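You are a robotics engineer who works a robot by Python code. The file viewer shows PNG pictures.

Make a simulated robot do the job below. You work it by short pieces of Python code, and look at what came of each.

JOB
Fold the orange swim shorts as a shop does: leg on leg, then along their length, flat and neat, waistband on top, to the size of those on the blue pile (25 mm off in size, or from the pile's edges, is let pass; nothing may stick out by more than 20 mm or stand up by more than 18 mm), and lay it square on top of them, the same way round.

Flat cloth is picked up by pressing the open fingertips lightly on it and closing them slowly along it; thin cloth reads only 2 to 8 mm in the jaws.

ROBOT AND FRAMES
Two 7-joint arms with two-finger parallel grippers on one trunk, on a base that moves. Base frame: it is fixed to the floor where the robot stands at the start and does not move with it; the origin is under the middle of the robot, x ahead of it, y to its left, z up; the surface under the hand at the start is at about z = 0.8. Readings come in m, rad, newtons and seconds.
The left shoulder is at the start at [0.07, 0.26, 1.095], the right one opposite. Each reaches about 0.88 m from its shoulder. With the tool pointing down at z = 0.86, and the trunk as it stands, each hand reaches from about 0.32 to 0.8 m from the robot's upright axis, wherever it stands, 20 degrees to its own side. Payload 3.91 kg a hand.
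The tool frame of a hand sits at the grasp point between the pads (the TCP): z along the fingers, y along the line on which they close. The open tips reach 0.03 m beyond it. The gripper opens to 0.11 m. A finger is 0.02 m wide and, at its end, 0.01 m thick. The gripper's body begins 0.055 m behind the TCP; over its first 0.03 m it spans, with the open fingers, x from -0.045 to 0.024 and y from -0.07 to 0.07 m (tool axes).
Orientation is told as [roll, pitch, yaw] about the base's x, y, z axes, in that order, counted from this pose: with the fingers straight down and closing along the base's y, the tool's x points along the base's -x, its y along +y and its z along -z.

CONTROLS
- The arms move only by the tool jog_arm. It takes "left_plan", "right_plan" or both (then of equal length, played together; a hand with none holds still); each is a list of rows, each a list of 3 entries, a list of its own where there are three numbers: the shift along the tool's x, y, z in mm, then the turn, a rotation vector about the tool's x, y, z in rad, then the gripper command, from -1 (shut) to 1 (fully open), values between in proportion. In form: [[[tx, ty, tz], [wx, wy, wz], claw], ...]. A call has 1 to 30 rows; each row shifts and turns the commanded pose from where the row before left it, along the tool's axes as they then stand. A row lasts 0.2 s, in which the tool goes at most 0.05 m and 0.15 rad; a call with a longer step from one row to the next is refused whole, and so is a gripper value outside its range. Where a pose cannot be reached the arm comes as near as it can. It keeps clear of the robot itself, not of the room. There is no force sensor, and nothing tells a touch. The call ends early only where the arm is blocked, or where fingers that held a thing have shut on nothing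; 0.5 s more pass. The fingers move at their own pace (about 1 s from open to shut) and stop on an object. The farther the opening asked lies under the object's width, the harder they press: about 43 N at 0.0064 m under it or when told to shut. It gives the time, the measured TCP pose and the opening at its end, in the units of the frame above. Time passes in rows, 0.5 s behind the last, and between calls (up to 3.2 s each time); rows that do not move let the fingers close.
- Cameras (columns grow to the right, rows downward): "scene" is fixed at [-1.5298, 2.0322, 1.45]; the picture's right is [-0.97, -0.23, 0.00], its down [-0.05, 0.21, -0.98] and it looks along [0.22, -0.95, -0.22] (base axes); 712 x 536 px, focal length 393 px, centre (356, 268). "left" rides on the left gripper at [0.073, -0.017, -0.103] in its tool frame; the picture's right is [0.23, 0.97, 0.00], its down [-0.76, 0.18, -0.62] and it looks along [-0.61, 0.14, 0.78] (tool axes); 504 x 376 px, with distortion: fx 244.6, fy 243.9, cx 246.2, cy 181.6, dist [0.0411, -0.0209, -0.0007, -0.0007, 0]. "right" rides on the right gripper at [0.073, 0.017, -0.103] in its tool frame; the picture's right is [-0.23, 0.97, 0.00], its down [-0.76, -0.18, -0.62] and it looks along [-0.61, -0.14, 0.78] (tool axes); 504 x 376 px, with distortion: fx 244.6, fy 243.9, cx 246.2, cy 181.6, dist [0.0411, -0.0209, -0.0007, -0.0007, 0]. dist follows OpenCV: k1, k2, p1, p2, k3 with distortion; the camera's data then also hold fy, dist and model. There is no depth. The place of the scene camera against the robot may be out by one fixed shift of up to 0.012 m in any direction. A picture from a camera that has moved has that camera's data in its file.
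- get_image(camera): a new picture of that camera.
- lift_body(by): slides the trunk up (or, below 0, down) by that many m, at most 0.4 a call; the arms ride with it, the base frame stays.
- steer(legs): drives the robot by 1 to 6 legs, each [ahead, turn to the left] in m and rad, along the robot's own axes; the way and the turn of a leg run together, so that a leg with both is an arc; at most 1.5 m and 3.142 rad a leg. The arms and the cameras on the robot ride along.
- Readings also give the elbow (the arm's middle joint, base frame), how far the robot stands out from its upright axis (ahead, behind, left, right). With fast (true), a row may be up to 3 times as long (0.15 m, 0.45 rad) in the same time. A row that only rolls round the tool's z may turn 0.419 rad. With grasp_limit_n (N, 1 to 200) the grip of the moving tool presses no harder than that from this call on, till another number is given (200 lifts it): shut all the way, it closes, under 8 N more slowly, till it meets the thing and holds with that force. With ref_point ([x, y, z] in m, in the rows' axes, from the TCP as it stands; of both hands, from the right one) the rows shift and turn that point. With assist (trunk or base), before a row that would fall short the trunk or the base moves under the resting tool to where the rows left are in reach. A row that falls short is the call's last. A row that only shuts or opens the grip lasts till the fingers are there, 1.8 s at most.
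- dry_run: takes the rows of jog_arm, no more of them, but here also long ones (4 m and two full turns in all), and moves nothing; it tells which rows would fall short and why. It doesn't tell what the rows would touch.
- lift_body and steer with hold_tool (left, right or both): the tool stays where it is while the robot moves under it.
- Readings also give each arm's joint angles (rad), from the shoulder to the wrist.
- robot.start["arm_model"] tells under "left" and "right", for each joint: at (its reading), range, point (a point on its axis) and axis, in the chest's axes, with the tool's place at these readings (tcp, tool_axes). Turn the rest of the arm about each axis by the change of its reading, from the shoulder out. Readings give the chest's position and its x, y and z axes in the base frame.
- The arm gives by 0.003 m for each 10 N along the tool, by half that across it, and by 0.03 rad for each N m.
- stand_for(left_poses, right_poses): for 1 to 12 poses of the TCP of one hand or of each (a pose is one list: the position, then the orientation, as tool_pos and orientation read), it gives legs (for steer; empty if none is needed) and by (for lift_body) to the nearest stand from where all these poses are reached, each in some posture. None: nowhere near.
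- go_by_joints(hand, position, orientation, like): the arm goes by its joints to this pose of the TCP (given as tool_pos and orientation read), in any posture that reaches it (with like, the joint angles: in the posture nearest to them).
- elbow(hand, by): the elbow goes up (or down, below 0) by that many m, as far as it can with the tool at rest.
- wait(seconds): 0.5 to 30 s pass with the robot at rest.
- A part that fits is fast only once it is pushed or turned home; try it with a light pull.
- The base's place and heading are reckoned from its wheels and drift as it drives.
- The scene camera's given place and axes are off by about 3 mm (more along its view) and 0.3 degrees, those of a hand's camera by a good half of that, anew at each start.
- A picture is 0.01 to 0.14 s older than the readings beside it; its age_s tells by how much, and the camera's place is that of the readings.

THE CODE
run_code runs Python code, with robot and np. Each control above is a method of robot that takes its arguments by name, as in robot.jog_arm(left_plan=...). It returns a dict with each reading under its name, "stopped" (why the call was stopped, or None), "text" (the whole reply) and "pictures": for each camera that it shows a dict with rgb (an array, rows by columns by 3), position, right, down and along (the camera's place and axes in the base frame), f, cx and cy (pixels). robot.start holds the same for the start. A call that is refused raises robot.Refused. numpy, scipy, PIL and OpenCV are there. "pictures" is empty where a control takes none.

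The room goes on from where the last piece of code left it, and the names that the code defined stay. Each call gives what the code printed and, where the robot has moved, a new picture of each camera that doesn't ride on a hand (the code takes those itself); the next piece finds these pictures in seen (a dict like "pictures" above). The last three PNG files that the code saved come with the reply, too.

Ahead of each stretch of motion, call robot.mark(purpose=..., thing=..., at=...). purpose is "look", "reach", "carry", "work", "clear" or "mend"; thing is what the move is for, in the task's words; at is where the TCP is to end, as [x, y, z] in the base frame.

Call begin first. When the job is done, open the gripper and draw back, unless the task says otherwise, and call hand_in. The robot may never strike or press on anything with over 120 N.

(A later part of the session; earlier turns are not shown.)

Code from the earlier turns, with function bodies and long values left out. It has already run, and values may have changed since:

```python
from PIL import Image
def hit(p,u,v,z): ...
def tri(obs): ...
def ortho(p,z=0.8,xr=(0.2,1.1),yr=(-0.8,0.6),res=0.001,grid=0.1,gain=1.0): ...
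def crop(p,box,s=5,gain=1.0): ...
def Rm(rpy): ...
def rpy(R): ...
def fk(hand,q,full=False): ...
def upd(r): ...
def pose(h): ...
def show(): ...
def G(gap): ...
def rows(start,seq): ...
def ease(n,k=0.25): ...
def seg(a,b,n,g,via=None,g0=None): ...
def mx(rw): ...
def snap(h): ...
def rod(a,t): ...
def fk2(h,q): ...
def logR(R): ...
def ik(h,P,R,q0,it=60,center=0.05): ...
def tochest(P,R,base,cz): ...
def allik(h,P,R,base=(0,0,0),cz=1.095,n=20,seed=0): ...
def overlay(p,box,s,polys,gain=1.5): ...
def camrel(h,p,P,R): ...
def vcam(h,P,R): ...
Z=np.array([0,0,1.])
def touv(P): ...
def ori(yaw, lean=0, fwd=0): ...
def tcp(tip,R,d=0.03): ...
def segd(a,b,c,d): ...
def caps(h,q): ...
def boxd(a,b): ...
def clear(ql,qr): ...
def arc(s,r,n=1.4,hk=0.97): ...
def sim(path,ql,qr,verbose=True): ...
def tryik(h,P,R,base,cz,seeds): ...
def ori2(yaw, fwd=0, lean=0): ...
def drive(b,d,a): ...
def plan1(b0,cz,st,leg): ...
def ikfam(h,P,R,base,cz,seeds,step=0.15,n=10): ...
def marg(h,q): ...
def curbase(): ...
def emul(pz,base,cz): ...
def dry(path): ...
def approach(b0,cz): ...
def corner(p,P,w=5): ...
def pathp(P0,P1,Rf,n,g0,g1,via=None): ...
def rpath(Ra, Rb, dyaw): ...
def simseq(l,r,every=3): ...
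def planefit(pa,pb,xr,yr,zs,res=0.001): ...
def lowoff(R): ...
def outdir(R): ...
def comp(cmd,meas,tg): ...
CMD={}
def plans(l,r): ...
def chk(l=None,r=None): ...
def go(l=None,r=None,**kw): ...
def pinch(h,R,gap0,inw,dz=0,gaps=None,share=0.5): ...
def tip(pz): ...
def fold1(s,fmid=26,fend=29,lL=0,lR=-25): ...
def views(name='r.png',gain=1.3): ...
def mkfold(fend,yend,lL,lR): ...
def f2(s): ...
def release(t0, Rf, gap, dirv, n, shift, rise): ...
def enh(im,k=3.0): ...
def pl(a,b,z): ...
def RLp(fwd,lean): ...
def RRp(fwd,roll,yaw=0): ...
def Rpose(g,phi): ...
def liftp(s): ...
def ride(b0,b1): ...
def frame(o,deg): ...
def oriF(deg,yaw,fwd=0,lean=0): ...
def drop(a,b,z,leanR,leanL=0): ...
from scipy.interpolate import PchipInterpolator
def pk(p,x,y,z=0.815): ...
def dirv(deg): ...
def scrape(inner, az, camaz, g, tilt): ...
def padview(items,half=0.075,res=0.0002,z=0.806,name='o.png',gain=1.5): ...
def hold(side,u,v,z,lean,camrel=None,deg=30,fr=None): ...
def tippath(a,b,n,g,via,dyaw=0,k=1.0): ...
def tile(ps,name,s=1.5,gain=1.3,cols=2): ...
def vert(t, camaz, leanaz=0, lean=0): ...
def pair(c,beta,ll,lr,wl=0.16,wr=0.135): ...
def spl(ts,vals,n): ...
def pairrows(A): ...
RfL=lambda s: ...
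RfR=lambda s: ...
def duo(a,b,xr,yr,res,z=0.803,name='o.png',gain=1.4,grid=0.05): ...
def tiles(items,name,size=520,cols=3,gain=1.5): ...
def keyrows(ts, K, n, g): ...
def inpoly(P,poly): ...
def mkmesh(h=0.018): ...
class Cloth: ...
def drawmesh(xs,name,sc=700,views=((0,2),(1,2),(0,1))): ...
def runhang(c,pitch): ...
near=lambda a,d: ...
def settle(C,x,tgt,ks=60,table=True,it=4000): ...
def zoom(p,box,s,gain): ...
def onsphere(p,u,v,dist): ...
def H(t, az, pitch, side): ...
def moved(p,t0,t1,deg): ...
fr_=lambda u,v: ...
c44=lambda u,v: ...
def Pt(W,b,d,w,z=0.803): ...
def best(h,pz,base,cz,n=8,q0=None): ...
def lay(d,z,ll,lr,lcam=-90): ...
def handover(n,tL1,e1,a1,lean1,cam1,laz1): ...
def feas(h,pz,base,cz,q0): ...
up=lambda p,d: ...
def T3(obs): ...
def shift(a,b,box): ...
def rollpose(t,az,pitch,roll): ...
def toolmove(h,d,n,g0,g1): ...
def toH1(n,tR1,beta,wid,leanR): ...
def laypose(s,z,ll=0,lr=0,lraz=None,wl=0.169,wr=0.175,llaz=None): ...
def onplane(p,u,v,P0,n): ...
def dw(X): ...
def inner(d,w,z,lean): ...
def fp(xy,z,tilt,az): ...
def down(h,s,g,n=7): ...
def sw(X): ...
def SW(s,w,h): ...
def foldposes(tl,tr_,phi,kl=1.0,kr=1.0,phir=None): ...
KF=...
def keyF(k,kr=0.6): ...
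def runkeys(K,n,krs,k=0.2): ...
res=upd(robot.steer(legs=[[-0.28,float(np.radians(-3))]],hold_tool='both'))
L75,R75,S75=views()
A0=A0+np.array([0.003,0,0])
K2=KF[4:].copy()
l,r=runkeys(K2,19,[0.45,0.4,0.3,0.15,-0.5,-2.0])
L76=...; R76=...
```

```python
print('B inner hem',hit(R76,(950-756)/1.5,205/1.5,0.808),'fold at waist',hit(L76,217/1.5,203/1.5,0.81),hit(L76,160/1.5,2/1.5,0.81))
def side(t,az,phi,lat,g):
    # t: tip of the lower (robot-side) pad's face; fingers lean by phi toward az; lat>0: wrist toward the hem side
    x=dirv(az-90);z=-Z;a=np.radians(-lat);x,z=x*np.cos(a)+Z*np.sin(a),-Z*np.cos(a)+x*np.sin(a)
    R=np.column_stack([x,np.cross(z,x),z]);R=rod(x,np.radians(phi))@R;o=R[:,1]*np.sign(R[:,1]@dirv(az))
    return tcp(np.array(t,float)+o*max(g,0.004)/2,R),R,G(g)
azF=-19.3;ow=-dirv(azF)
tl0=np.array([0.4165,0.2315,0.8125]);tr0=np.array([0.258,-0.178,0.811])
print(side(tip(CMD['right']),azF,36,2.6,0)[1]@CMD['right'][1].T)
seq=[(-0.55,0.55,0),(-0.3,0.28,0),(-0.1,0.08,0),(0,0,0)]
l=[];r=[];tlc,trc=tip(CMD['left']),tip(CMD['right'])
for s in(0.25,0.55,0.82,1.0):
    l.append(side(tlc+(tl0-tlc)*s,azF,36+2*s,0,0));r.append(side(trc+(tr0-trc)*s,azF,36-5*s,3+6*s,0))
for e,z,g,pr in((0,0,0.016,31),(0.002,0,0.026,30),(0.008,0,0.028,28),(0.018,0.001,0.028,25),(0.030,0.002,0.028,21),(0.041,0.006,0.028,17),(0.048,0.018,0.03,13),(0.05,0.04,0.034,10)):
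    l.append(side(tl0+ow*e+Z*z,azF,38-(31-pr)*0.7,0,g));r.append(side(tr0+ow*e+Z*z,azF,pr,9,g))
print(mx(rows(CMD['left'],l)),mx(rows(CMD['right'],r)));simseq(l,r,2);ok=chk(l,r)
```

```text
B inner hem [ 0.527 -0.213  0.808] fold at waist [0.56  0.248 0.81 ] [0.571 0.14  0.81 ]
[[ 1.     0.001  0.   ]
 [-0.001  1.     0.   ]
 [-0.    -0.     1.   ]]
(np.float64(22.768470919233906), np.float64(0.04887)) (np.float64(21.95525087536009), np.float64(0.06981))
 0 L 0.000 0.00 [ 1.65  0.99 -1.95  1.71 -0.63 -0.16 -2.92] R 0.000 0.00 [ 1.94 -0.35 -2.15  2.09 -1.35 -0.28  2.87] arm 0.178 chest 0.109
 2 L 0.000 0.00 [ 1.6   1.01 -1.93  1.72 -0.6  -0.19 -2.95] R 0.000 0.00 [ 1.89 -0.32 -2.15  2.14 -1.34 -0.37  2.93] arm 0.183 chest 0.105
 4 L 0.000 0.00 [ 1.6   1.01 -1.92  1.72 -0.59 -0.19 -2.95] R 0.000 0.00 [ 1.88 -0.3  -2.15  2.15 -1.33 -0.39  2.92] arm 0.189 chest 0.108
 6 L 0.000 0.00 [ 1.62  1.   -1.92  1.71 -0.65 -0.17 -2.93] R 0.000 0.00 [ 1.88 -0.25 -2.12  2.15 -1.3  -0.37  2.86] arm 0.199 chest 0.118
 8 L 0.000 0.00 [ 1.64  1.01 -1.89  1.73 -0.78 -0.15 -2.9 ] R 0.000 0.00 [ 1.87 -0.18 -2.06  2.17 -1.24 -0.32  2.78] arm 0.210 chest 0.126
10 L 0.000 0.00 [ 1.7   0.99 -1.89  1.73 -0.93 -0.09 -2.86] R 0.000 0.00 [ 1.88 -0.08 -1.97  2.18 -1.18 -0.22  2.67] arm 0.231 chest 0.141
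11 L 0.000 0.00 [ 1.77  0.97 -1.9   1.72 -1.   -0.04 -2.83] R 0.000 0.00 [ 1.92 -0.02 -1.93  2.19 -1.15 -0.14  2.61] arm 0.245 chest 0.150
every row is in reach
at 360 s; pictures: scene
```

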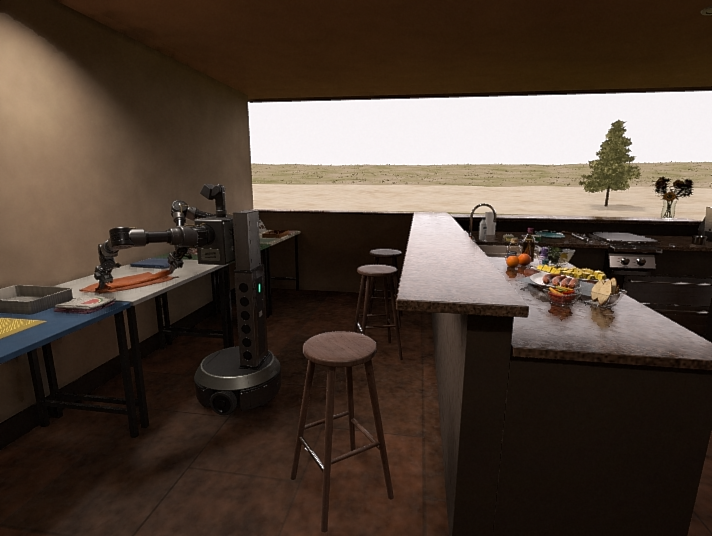

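```python
robot.mark(purpose='work',thing='orange swim shorts: set the top leg down on the lower one',at=r[3][0].round(3).tolist())
go(l[:4],r[:4]);L77,R77=snap('left'),snap('right')
robot.mark(purpose='clear',thing='orange swim shorts',at=r[-1][0].round(3).tolist())
go(l[4:],r[4:]);show();L78,R78,S78=views();tile([L77,R77],'a.png');zoom(S78,(50,230,200,310),8,1.5).save('s.png')
```

```text
left meas-cmd mm [-0.456  0.316  0.228] rot [0.001 0.002 0.002]
right meas-cmd mm [0.248 0.209 0.584] rot [-0.001 -0.004  0.001]
left meas-cmd mm [ 0.153 -0.187 -0.378] rot [ 0.001 -0.002  0.003]
right meas-cmd mm [-0.014  0.084 -0.896] rot [ 0.004 -0.002 -0.002]
left [0.373, 0.2466, 0.8864] [-0.408, -0.002, 1.237] gap 0.0338 q [1.89, 0.927, -2.107, 1.724, -0.885, 0.002, -2.779] el [0.073, 0.386, 1.196]
right [0.22, -0.17, 0.8822] [-0.175, -0.162, 1.232] gap 0.0343 q [1.965, -0.031, -1.991, 2.187, -1.066, -0.14, 2.615] el [0.261, -0.366, 1.266]
base [-0.1791, -0.1894, 0.099] chest [-0.1814, -0.1886, 1.1331] t 365.5 stopped None
at 365 s; pictures: scene, r.png, a.png, s.png
```

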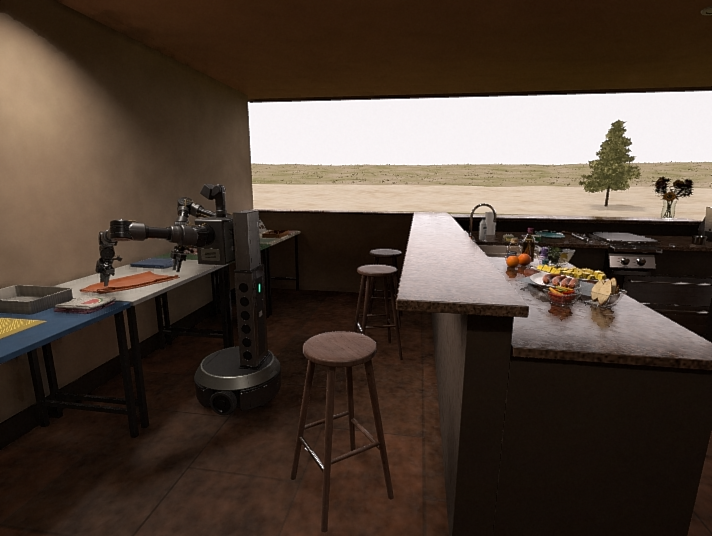

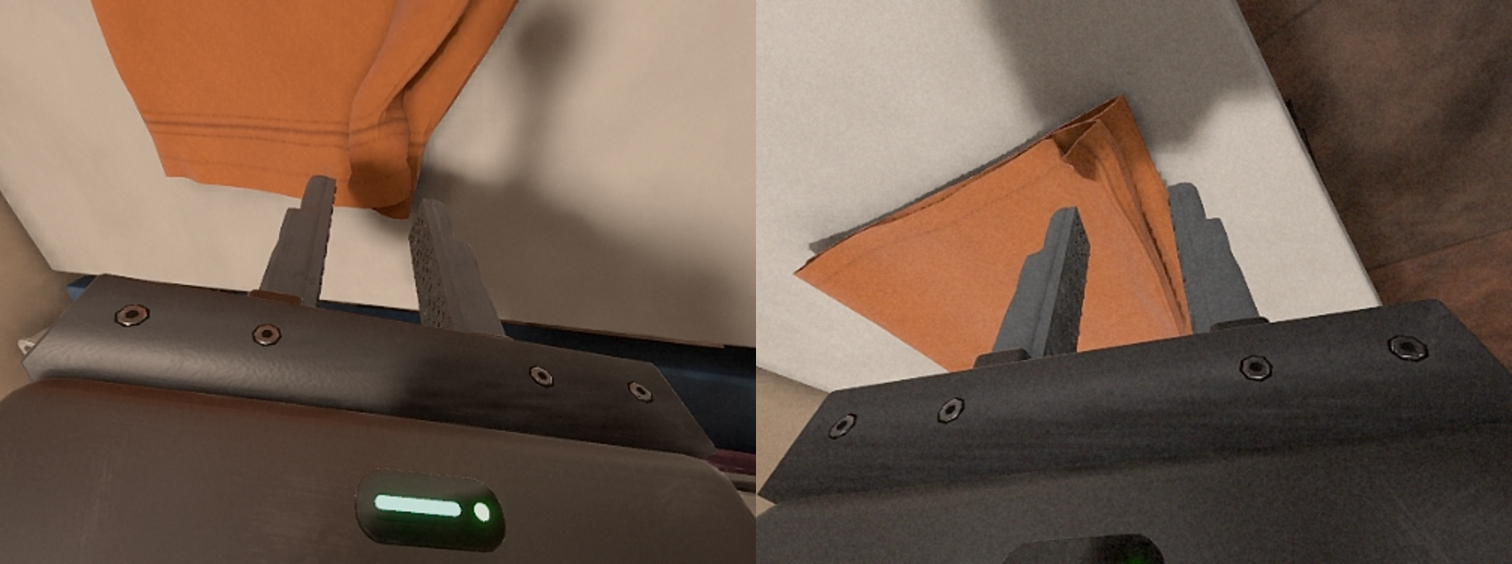

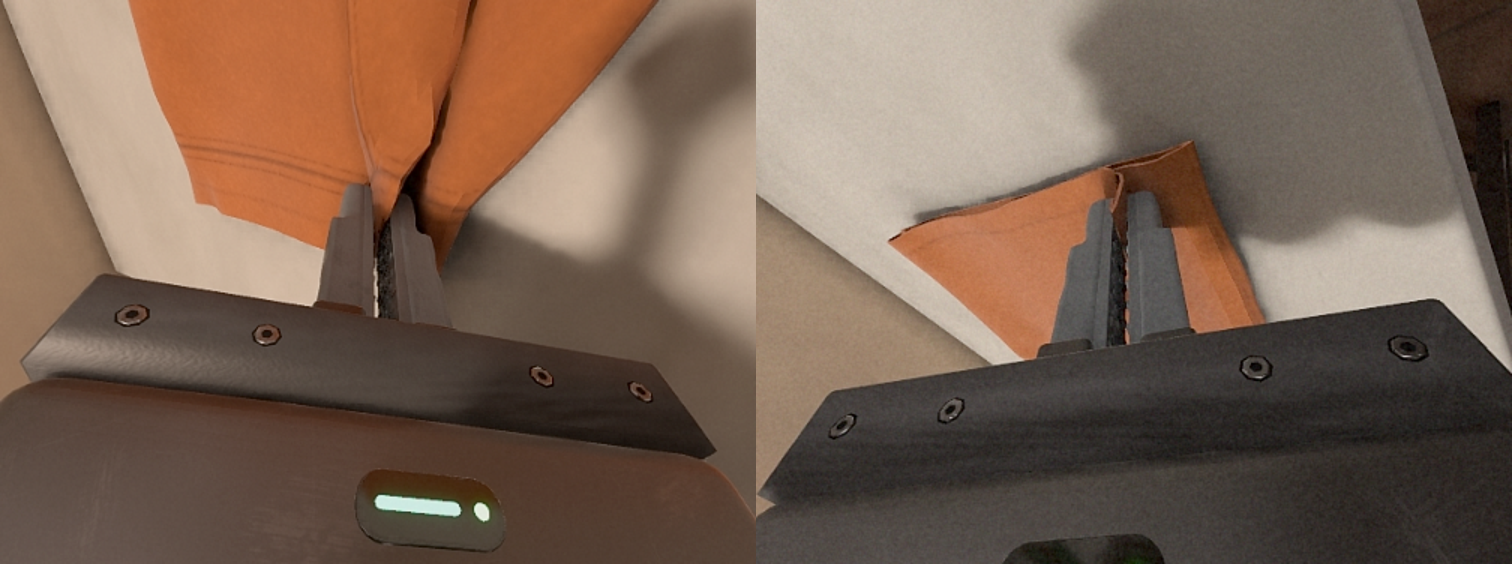

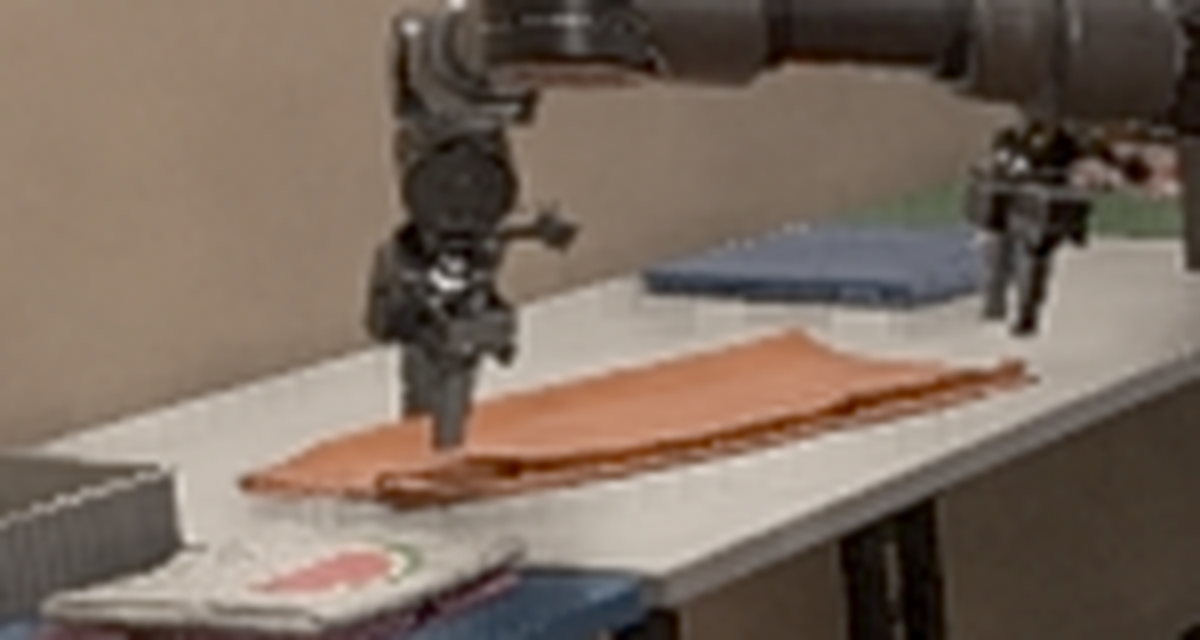

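```python
a=vert((0.39,0.10,0.975),-109);b_=vert((0.33,-0.17,1.0),-100)
l=tippath(CMD['left'],a,8,G(0.07),None);r=tippath(CMD['right'],b_,8,G(0.07),None)
print(mx(rows(CMD['left'],l)),mx(rows(CMD['right'],r)));simseq(l,r,4)
if chk(l,r):
    robot.mark(purpose='mend',thing='orange swim shorts: turned strip along the side seam',at=a[0].round(3).tolist())
    go(l,r);show();L79,R79,S79=views();zoom(S79,(50,230,200,310),8,1.5).save('s.png');duo(L79,R79,(0.17,0.65),(-0.27,0.31),0.0007,z=0.806)
```

```text
(np.float64(27.468781643895312), np.float64(0.05872498105576536)) (np.float64(26.57629661935613), np.float64(0.04228772043986292))
 0 L 0.000 0.00 [ 1.82  0.93 -1.95  1.72 -1.02 -0.01 -2.78] R 0.000 0.00 [ 1.94  0.   -1.92  2.16 -1.14 -0.09  2.56] arm 0.252 chest 0.159
 4 L 0.000 0.00 [ 2.04  0.58 -2.09  1.61 -1.17  0.3  -2.55] R 0.000 0.00 [ 2.09  0.08 -1.89  1.86 -1.14  0.33  2.12] arm 0.202 chest 0.220
 7 L 0.000 0.00 [ 2.14  0.33 -2.23  1.46 -1.19  0.58 -2.52] R 0.000 0.00 [ 2.18  0.03 -1.98  1.6  -1.17  0.6   1.84] arm 0.137 chest 0.224
every row is in reach
left meas-cmd mm [ 0.8 -0.2  0.4] rot [0.001 0.002 0.004]
right meas-cmd mm [-0.1 -0.1  0. ] rot [ 0.002 -0.     0.002]
left [0.3908, 0.0998, 1.0054] [0.002, 0.0, 1.243] gap 0.0699 q [2.107, 0.339, -2.161, 1.417, -1.262, 0.557, -2.557] el [0.173, 0.21, 1.305]
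right [0.3299, -0.1701, 1.03] [0.0, -0.002, 1.398] gap 0.0702 q [2.196, 0.033, -2.0, 1.606, -1.14, 0.609, 1.843] el [0.226, -0.394, 1.345]
base [-0.1791, -0.1894, 0.099] chest [-0.1814, -0.1884, 1.1334] t 367.5 stopped None
at 367 s; pictures: scene, r.png, s.png, o.png
```

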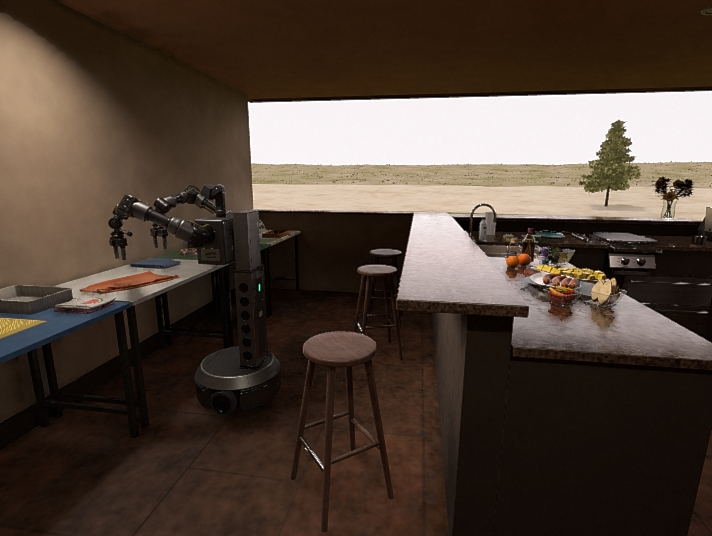

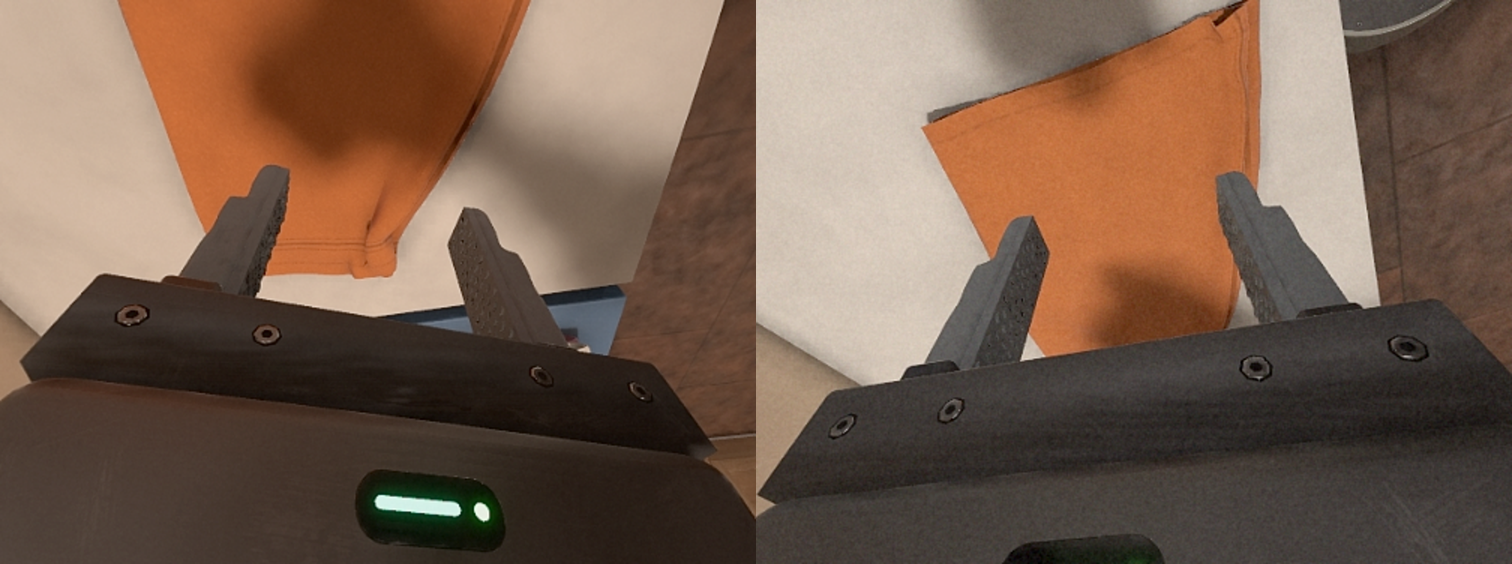

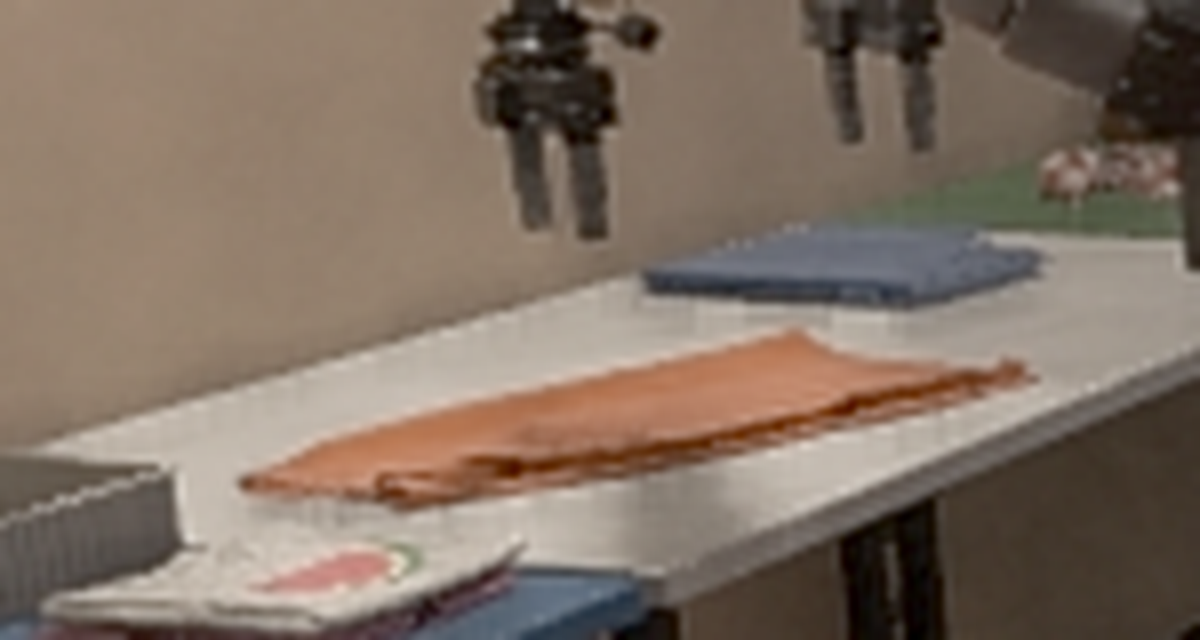

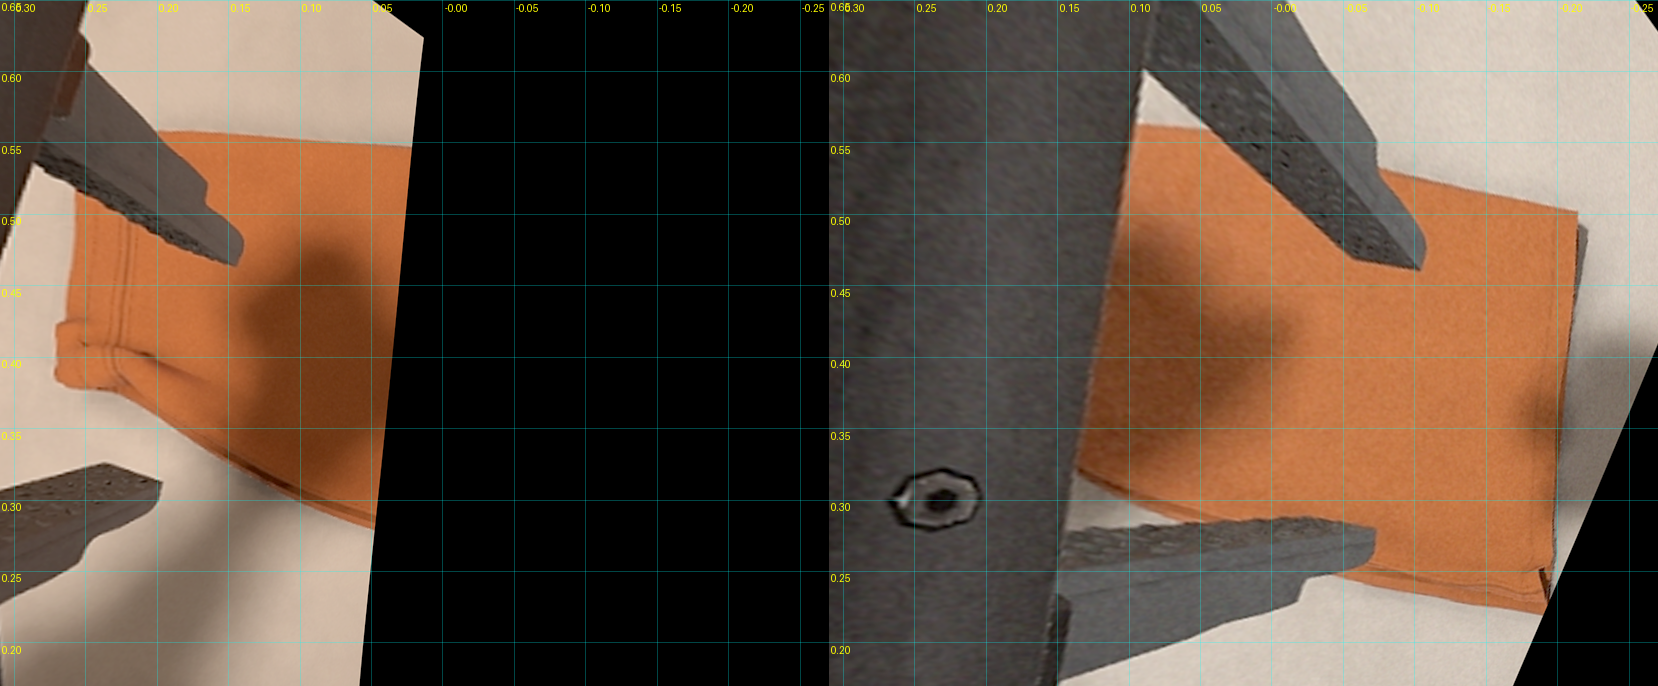

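```python
W=Image.new('RGB',(1500,1100));W.paste(zoom(L79,(215,90,315,200),7,1.6),(0,0));W.paste(zoom(R79,(270,0,370,130),7,1.6),(720,0));W.save('a.png')
W=Image.new('RGB',(1600,900));W.paste(zoom(L78,(215,0,345,160),6,1.7),(0,0));W.paste(zoom(R78,(175,50,305,200),6,1.7),(800,0));W.save('b.png')
zoom(S79,(85,262,190,300),14,1.5).save('s.png')
```

```text
at 367 s; pictures: a.png, b.png, s.png
```

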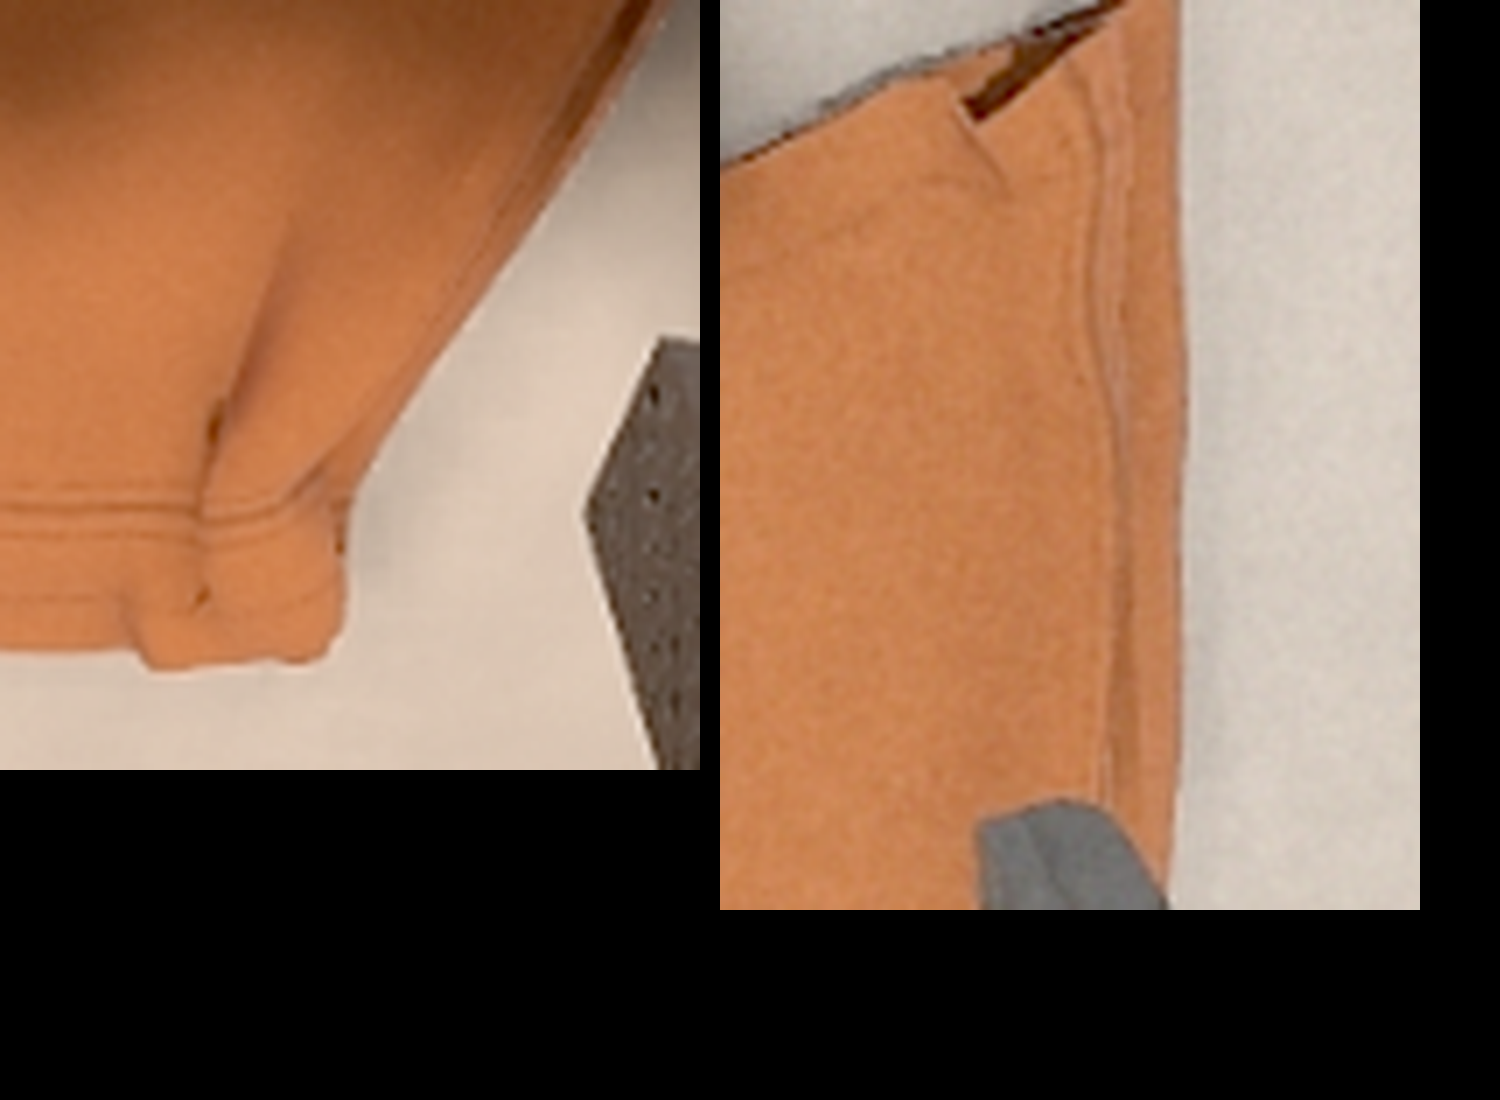

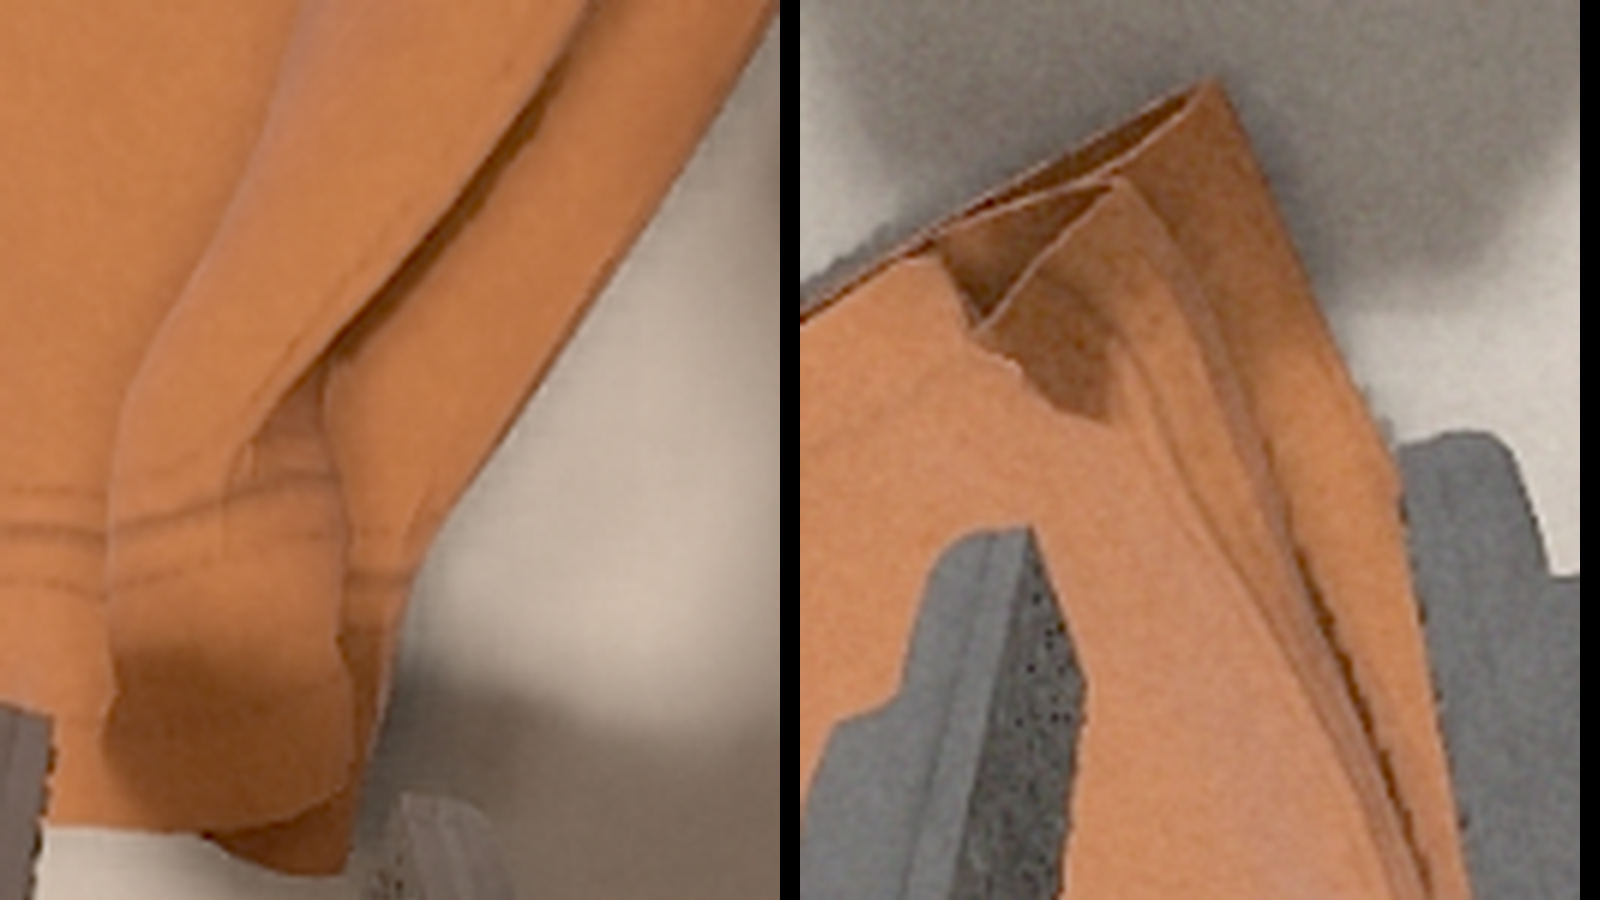

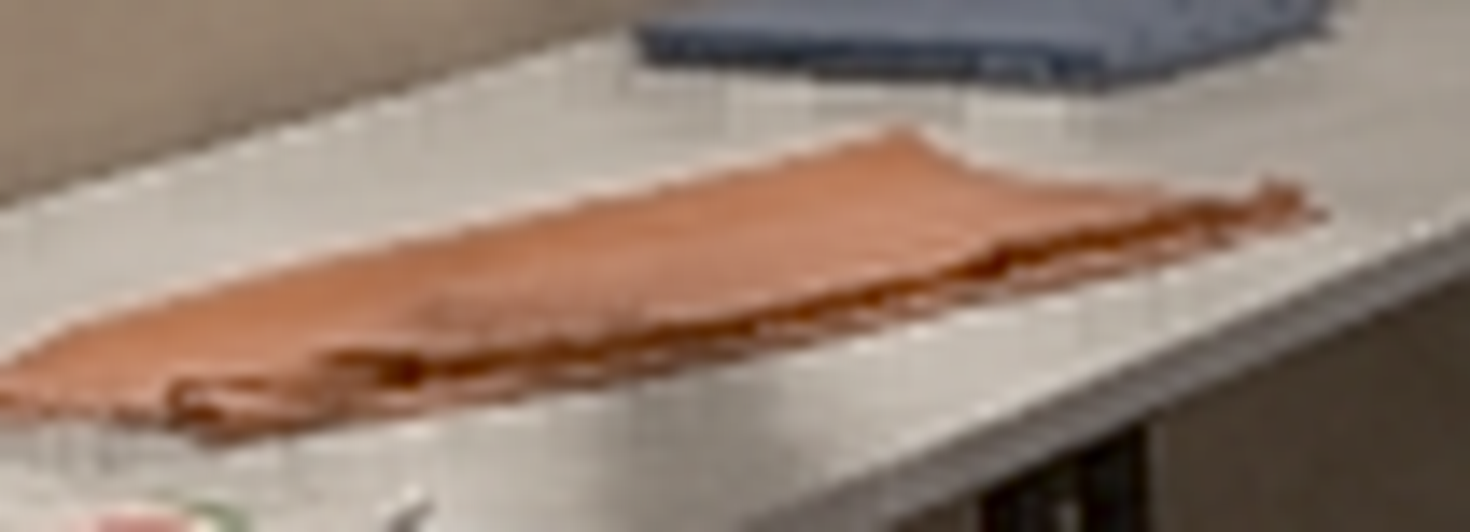

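```python
def T3(obs):
    X,e=tri(obs);print(X.round(4),np.round(e,4));return X
print('crease on stitch');T3([(L78,215+108/6,532/6),(L79,215+200/7,90+520/7)])
print('stitch at seam');T3([(L78,215+228/6,500/6),(L79,215+280/7,90+520/7)])
print('hump edge outer');T3([(L78,215+348/6,785/6),(L79,215+335/7,90+650/7)])
print('hump edge inner');T3([(L78,215+115/6,780/6),(L79,215+150/7,90+668/7)])
print('hem: B corner');T3([(R78,175+(1118-800)/6,50+182/6),(R79,270+(1120-720)/7,5/7)])
print('hem: crease top');T3([(R78,175+(975-800)/6,50+335/6),(R79,270+(975-720)/7,122/7)])
print('hem: crease foot');T3([(R78,175+(935-800)/6,50+255/6),(R79,270+(940-720)/7,80/7)])
print('B inner corner');T3([(R78,(794-756)/1.5,273/1.5),(R79,(923-756)/1.5,127/1.5)])
print('T corner',hit(R78,175+(1215-800)/6,50+80/6,0.802),hit(L78,215+345/6,875/6,0.803))
print('waist fold end');T3([(L78,166/1.5,177/1.5),(L77,197/1.5,203/1.5)])
```

```text
crease on stitch
[0.406 0.218 0.826] [0. 0.]
stitch at seam
[0.389 0.214 0.832] [0.001 0.001]
hump edge outer
[0.378 0.247 0.831] [0.003 0.003]
hump edge inner
[0.417 0.255 0.818] [0.006 0.006]
hem: B corner
[ 0.23  -0.193  0.817] [0.001 0.001]
hem: crease top
[ 0.254 -0.188  0.822] [0. 0.]
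hem: crease foot
[ 0.256 -0.195  0.814] [0. 0.]
B inner corner
[ 0.487 -0.215  0.828] [0. 0.]
T corner [ 0.22  -0.191  0.802] [0.385 0.269 0.803]
waist fold end
[0.556 0.249 0.811] [0.001 0.001]
at 367 s; pictures: none, as the robot has not moved
```

```python
def stroke(h,start,az,length,z,camaz,g=0.0):
    s=np.array([start[0],start[1],z]);d=dirv(az);a=vert(s+0.012*Z,camaz)
    out=tippath(CMD[h],a,8,G(g),s+0.07*Z-0.005*d)
    for e,dz in((0.001,0.003),(0.008,0),(0.2*length+0.008,0),(0.45*length+0.005,0),(0.7*length,0),(0.9*length,0),(length,0.001),(length+0.003,0.012),(length+0.003,0.035)):
        out.append((*vert(s+d*e+dz*Z,camaz),G(g)))
    return out
l=stroke('left',(0.443,0.233),174,0.058,0.8125,-98);r=stroke('right',(0.288,-0.181),178,0.054,0.8088,-94)
print(mx(rows(CMD['left'],l)),mx(rows(CMD['right'],r)))
if chk(l,r):
    robot.mark(purpose='mend',thing='orange swim shorts: smooth the two curled corners',at=l[-1][0].round(3).tolist())
    go(l,r);show();L80,R80,S80=views();zoom(S80,(85,252,190,300),14,1.5).save('s.png')
```

```text
(np.float64(43.935834372411776), np.float64(0.02772)) (np.float64(33.91438564975046), np.float64(0.01512))
every row is in reach
left meas-cmd mm [ 0.366 -0.276  0.8  ] rot [ 0.002 -0.    -0.   ]
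right meas-cmd mm [-0.035 -0.889 -0.3  ] rot [-0.002 -0.002  0.   ]
left [0.3827, 0.2391, 0.8783] [0.0, -0.002, 1.431] gap 0.0 q [1.904, 0.576, -2.269, 1.356, -1.126, 0.377, -2.615] el [0.16, 0.294, 1.222]
right [0.231, -0.1799, 0.8735] [-0.002, 0.002, 1.501] gap 0.0 q [1.93, 0.017, -2.012, 2.009, -1.035, 0.152, 2.121] el [0.269, -0.384, 1.253]
base [-0.1792, -0.1895, 0.099] chest [-0.1819, -0.1891, 1.1324] t 371.3 stopped None
at 371 s; pictures: scene, r.png, s.png
```

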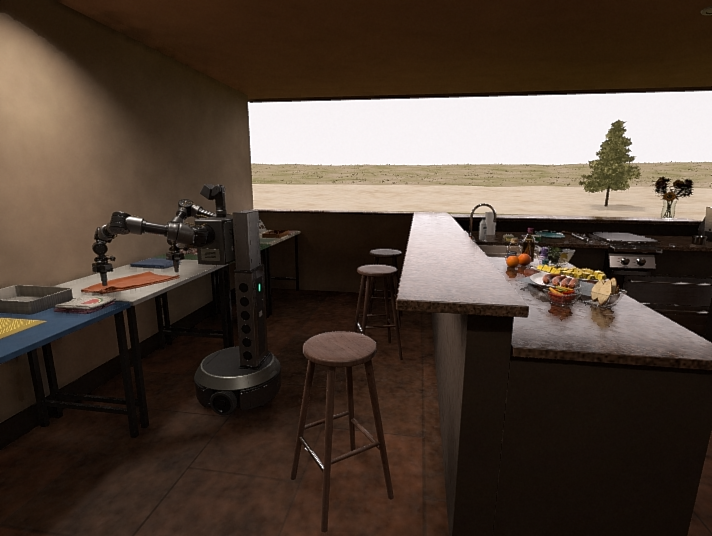

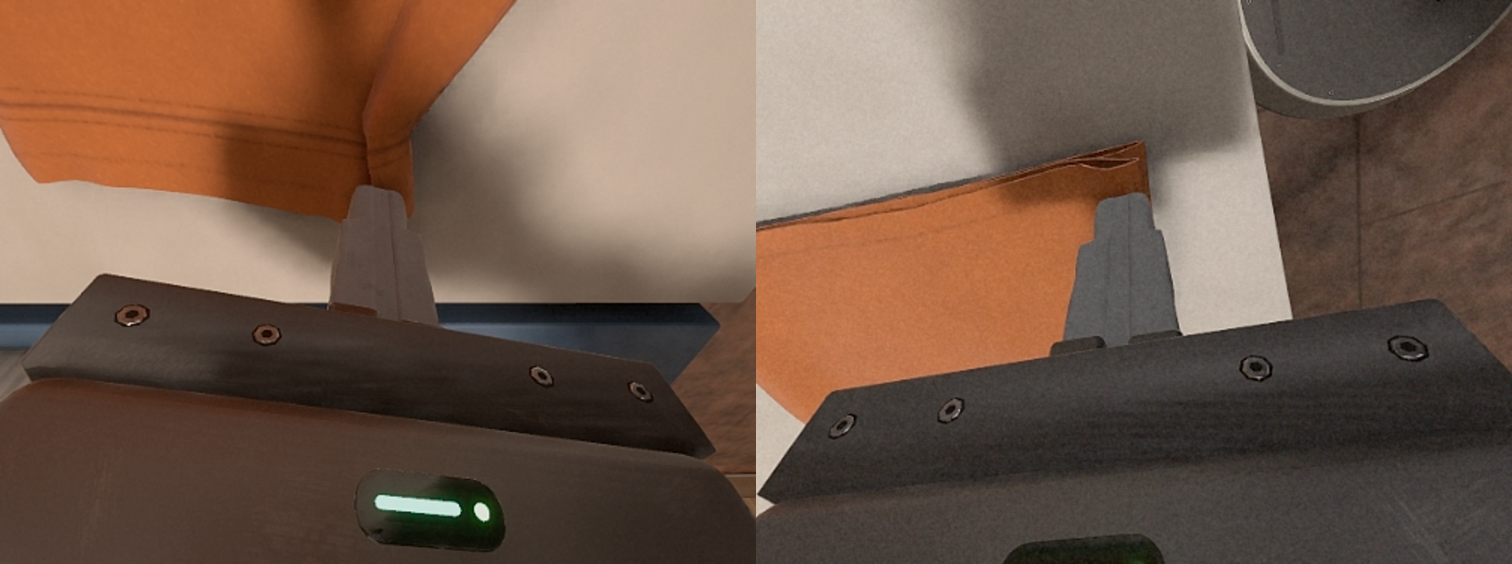

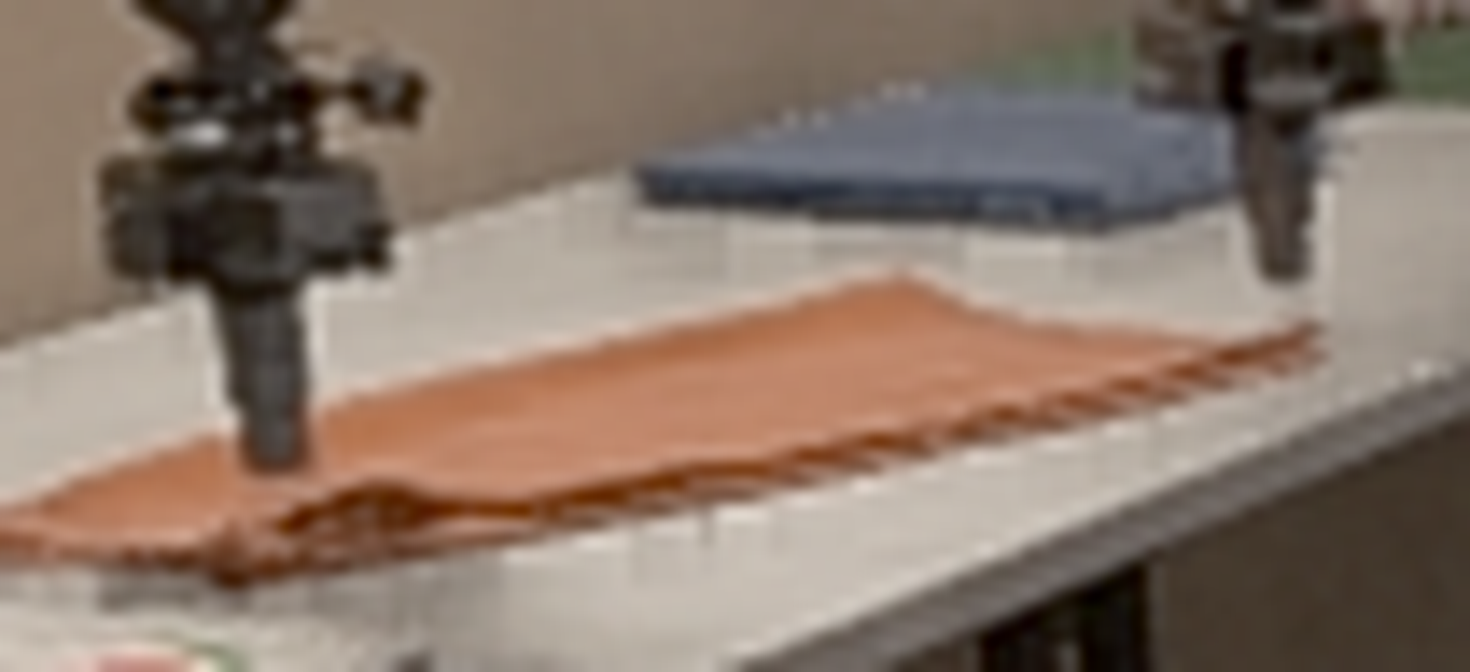

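```python
L80,R80,S80=views()
W=Image.new('RGB',(1500,1000));W.paste(zoom(L80,(205,0,345,165),6,2.0),(0,0));W.paste(zoom(R80,(190,75,280,160),7,2.0),(860,0));W.save('a.png')
acc=np.mean([snap('scene')['rgb'].astype(float) for i in range(6)],0);zoom({'rgb':acc},(88,272,138,302),26,1.6).save('s.png')
```

```text
at 371 s; pictures: r.png, a.png, s.png
```

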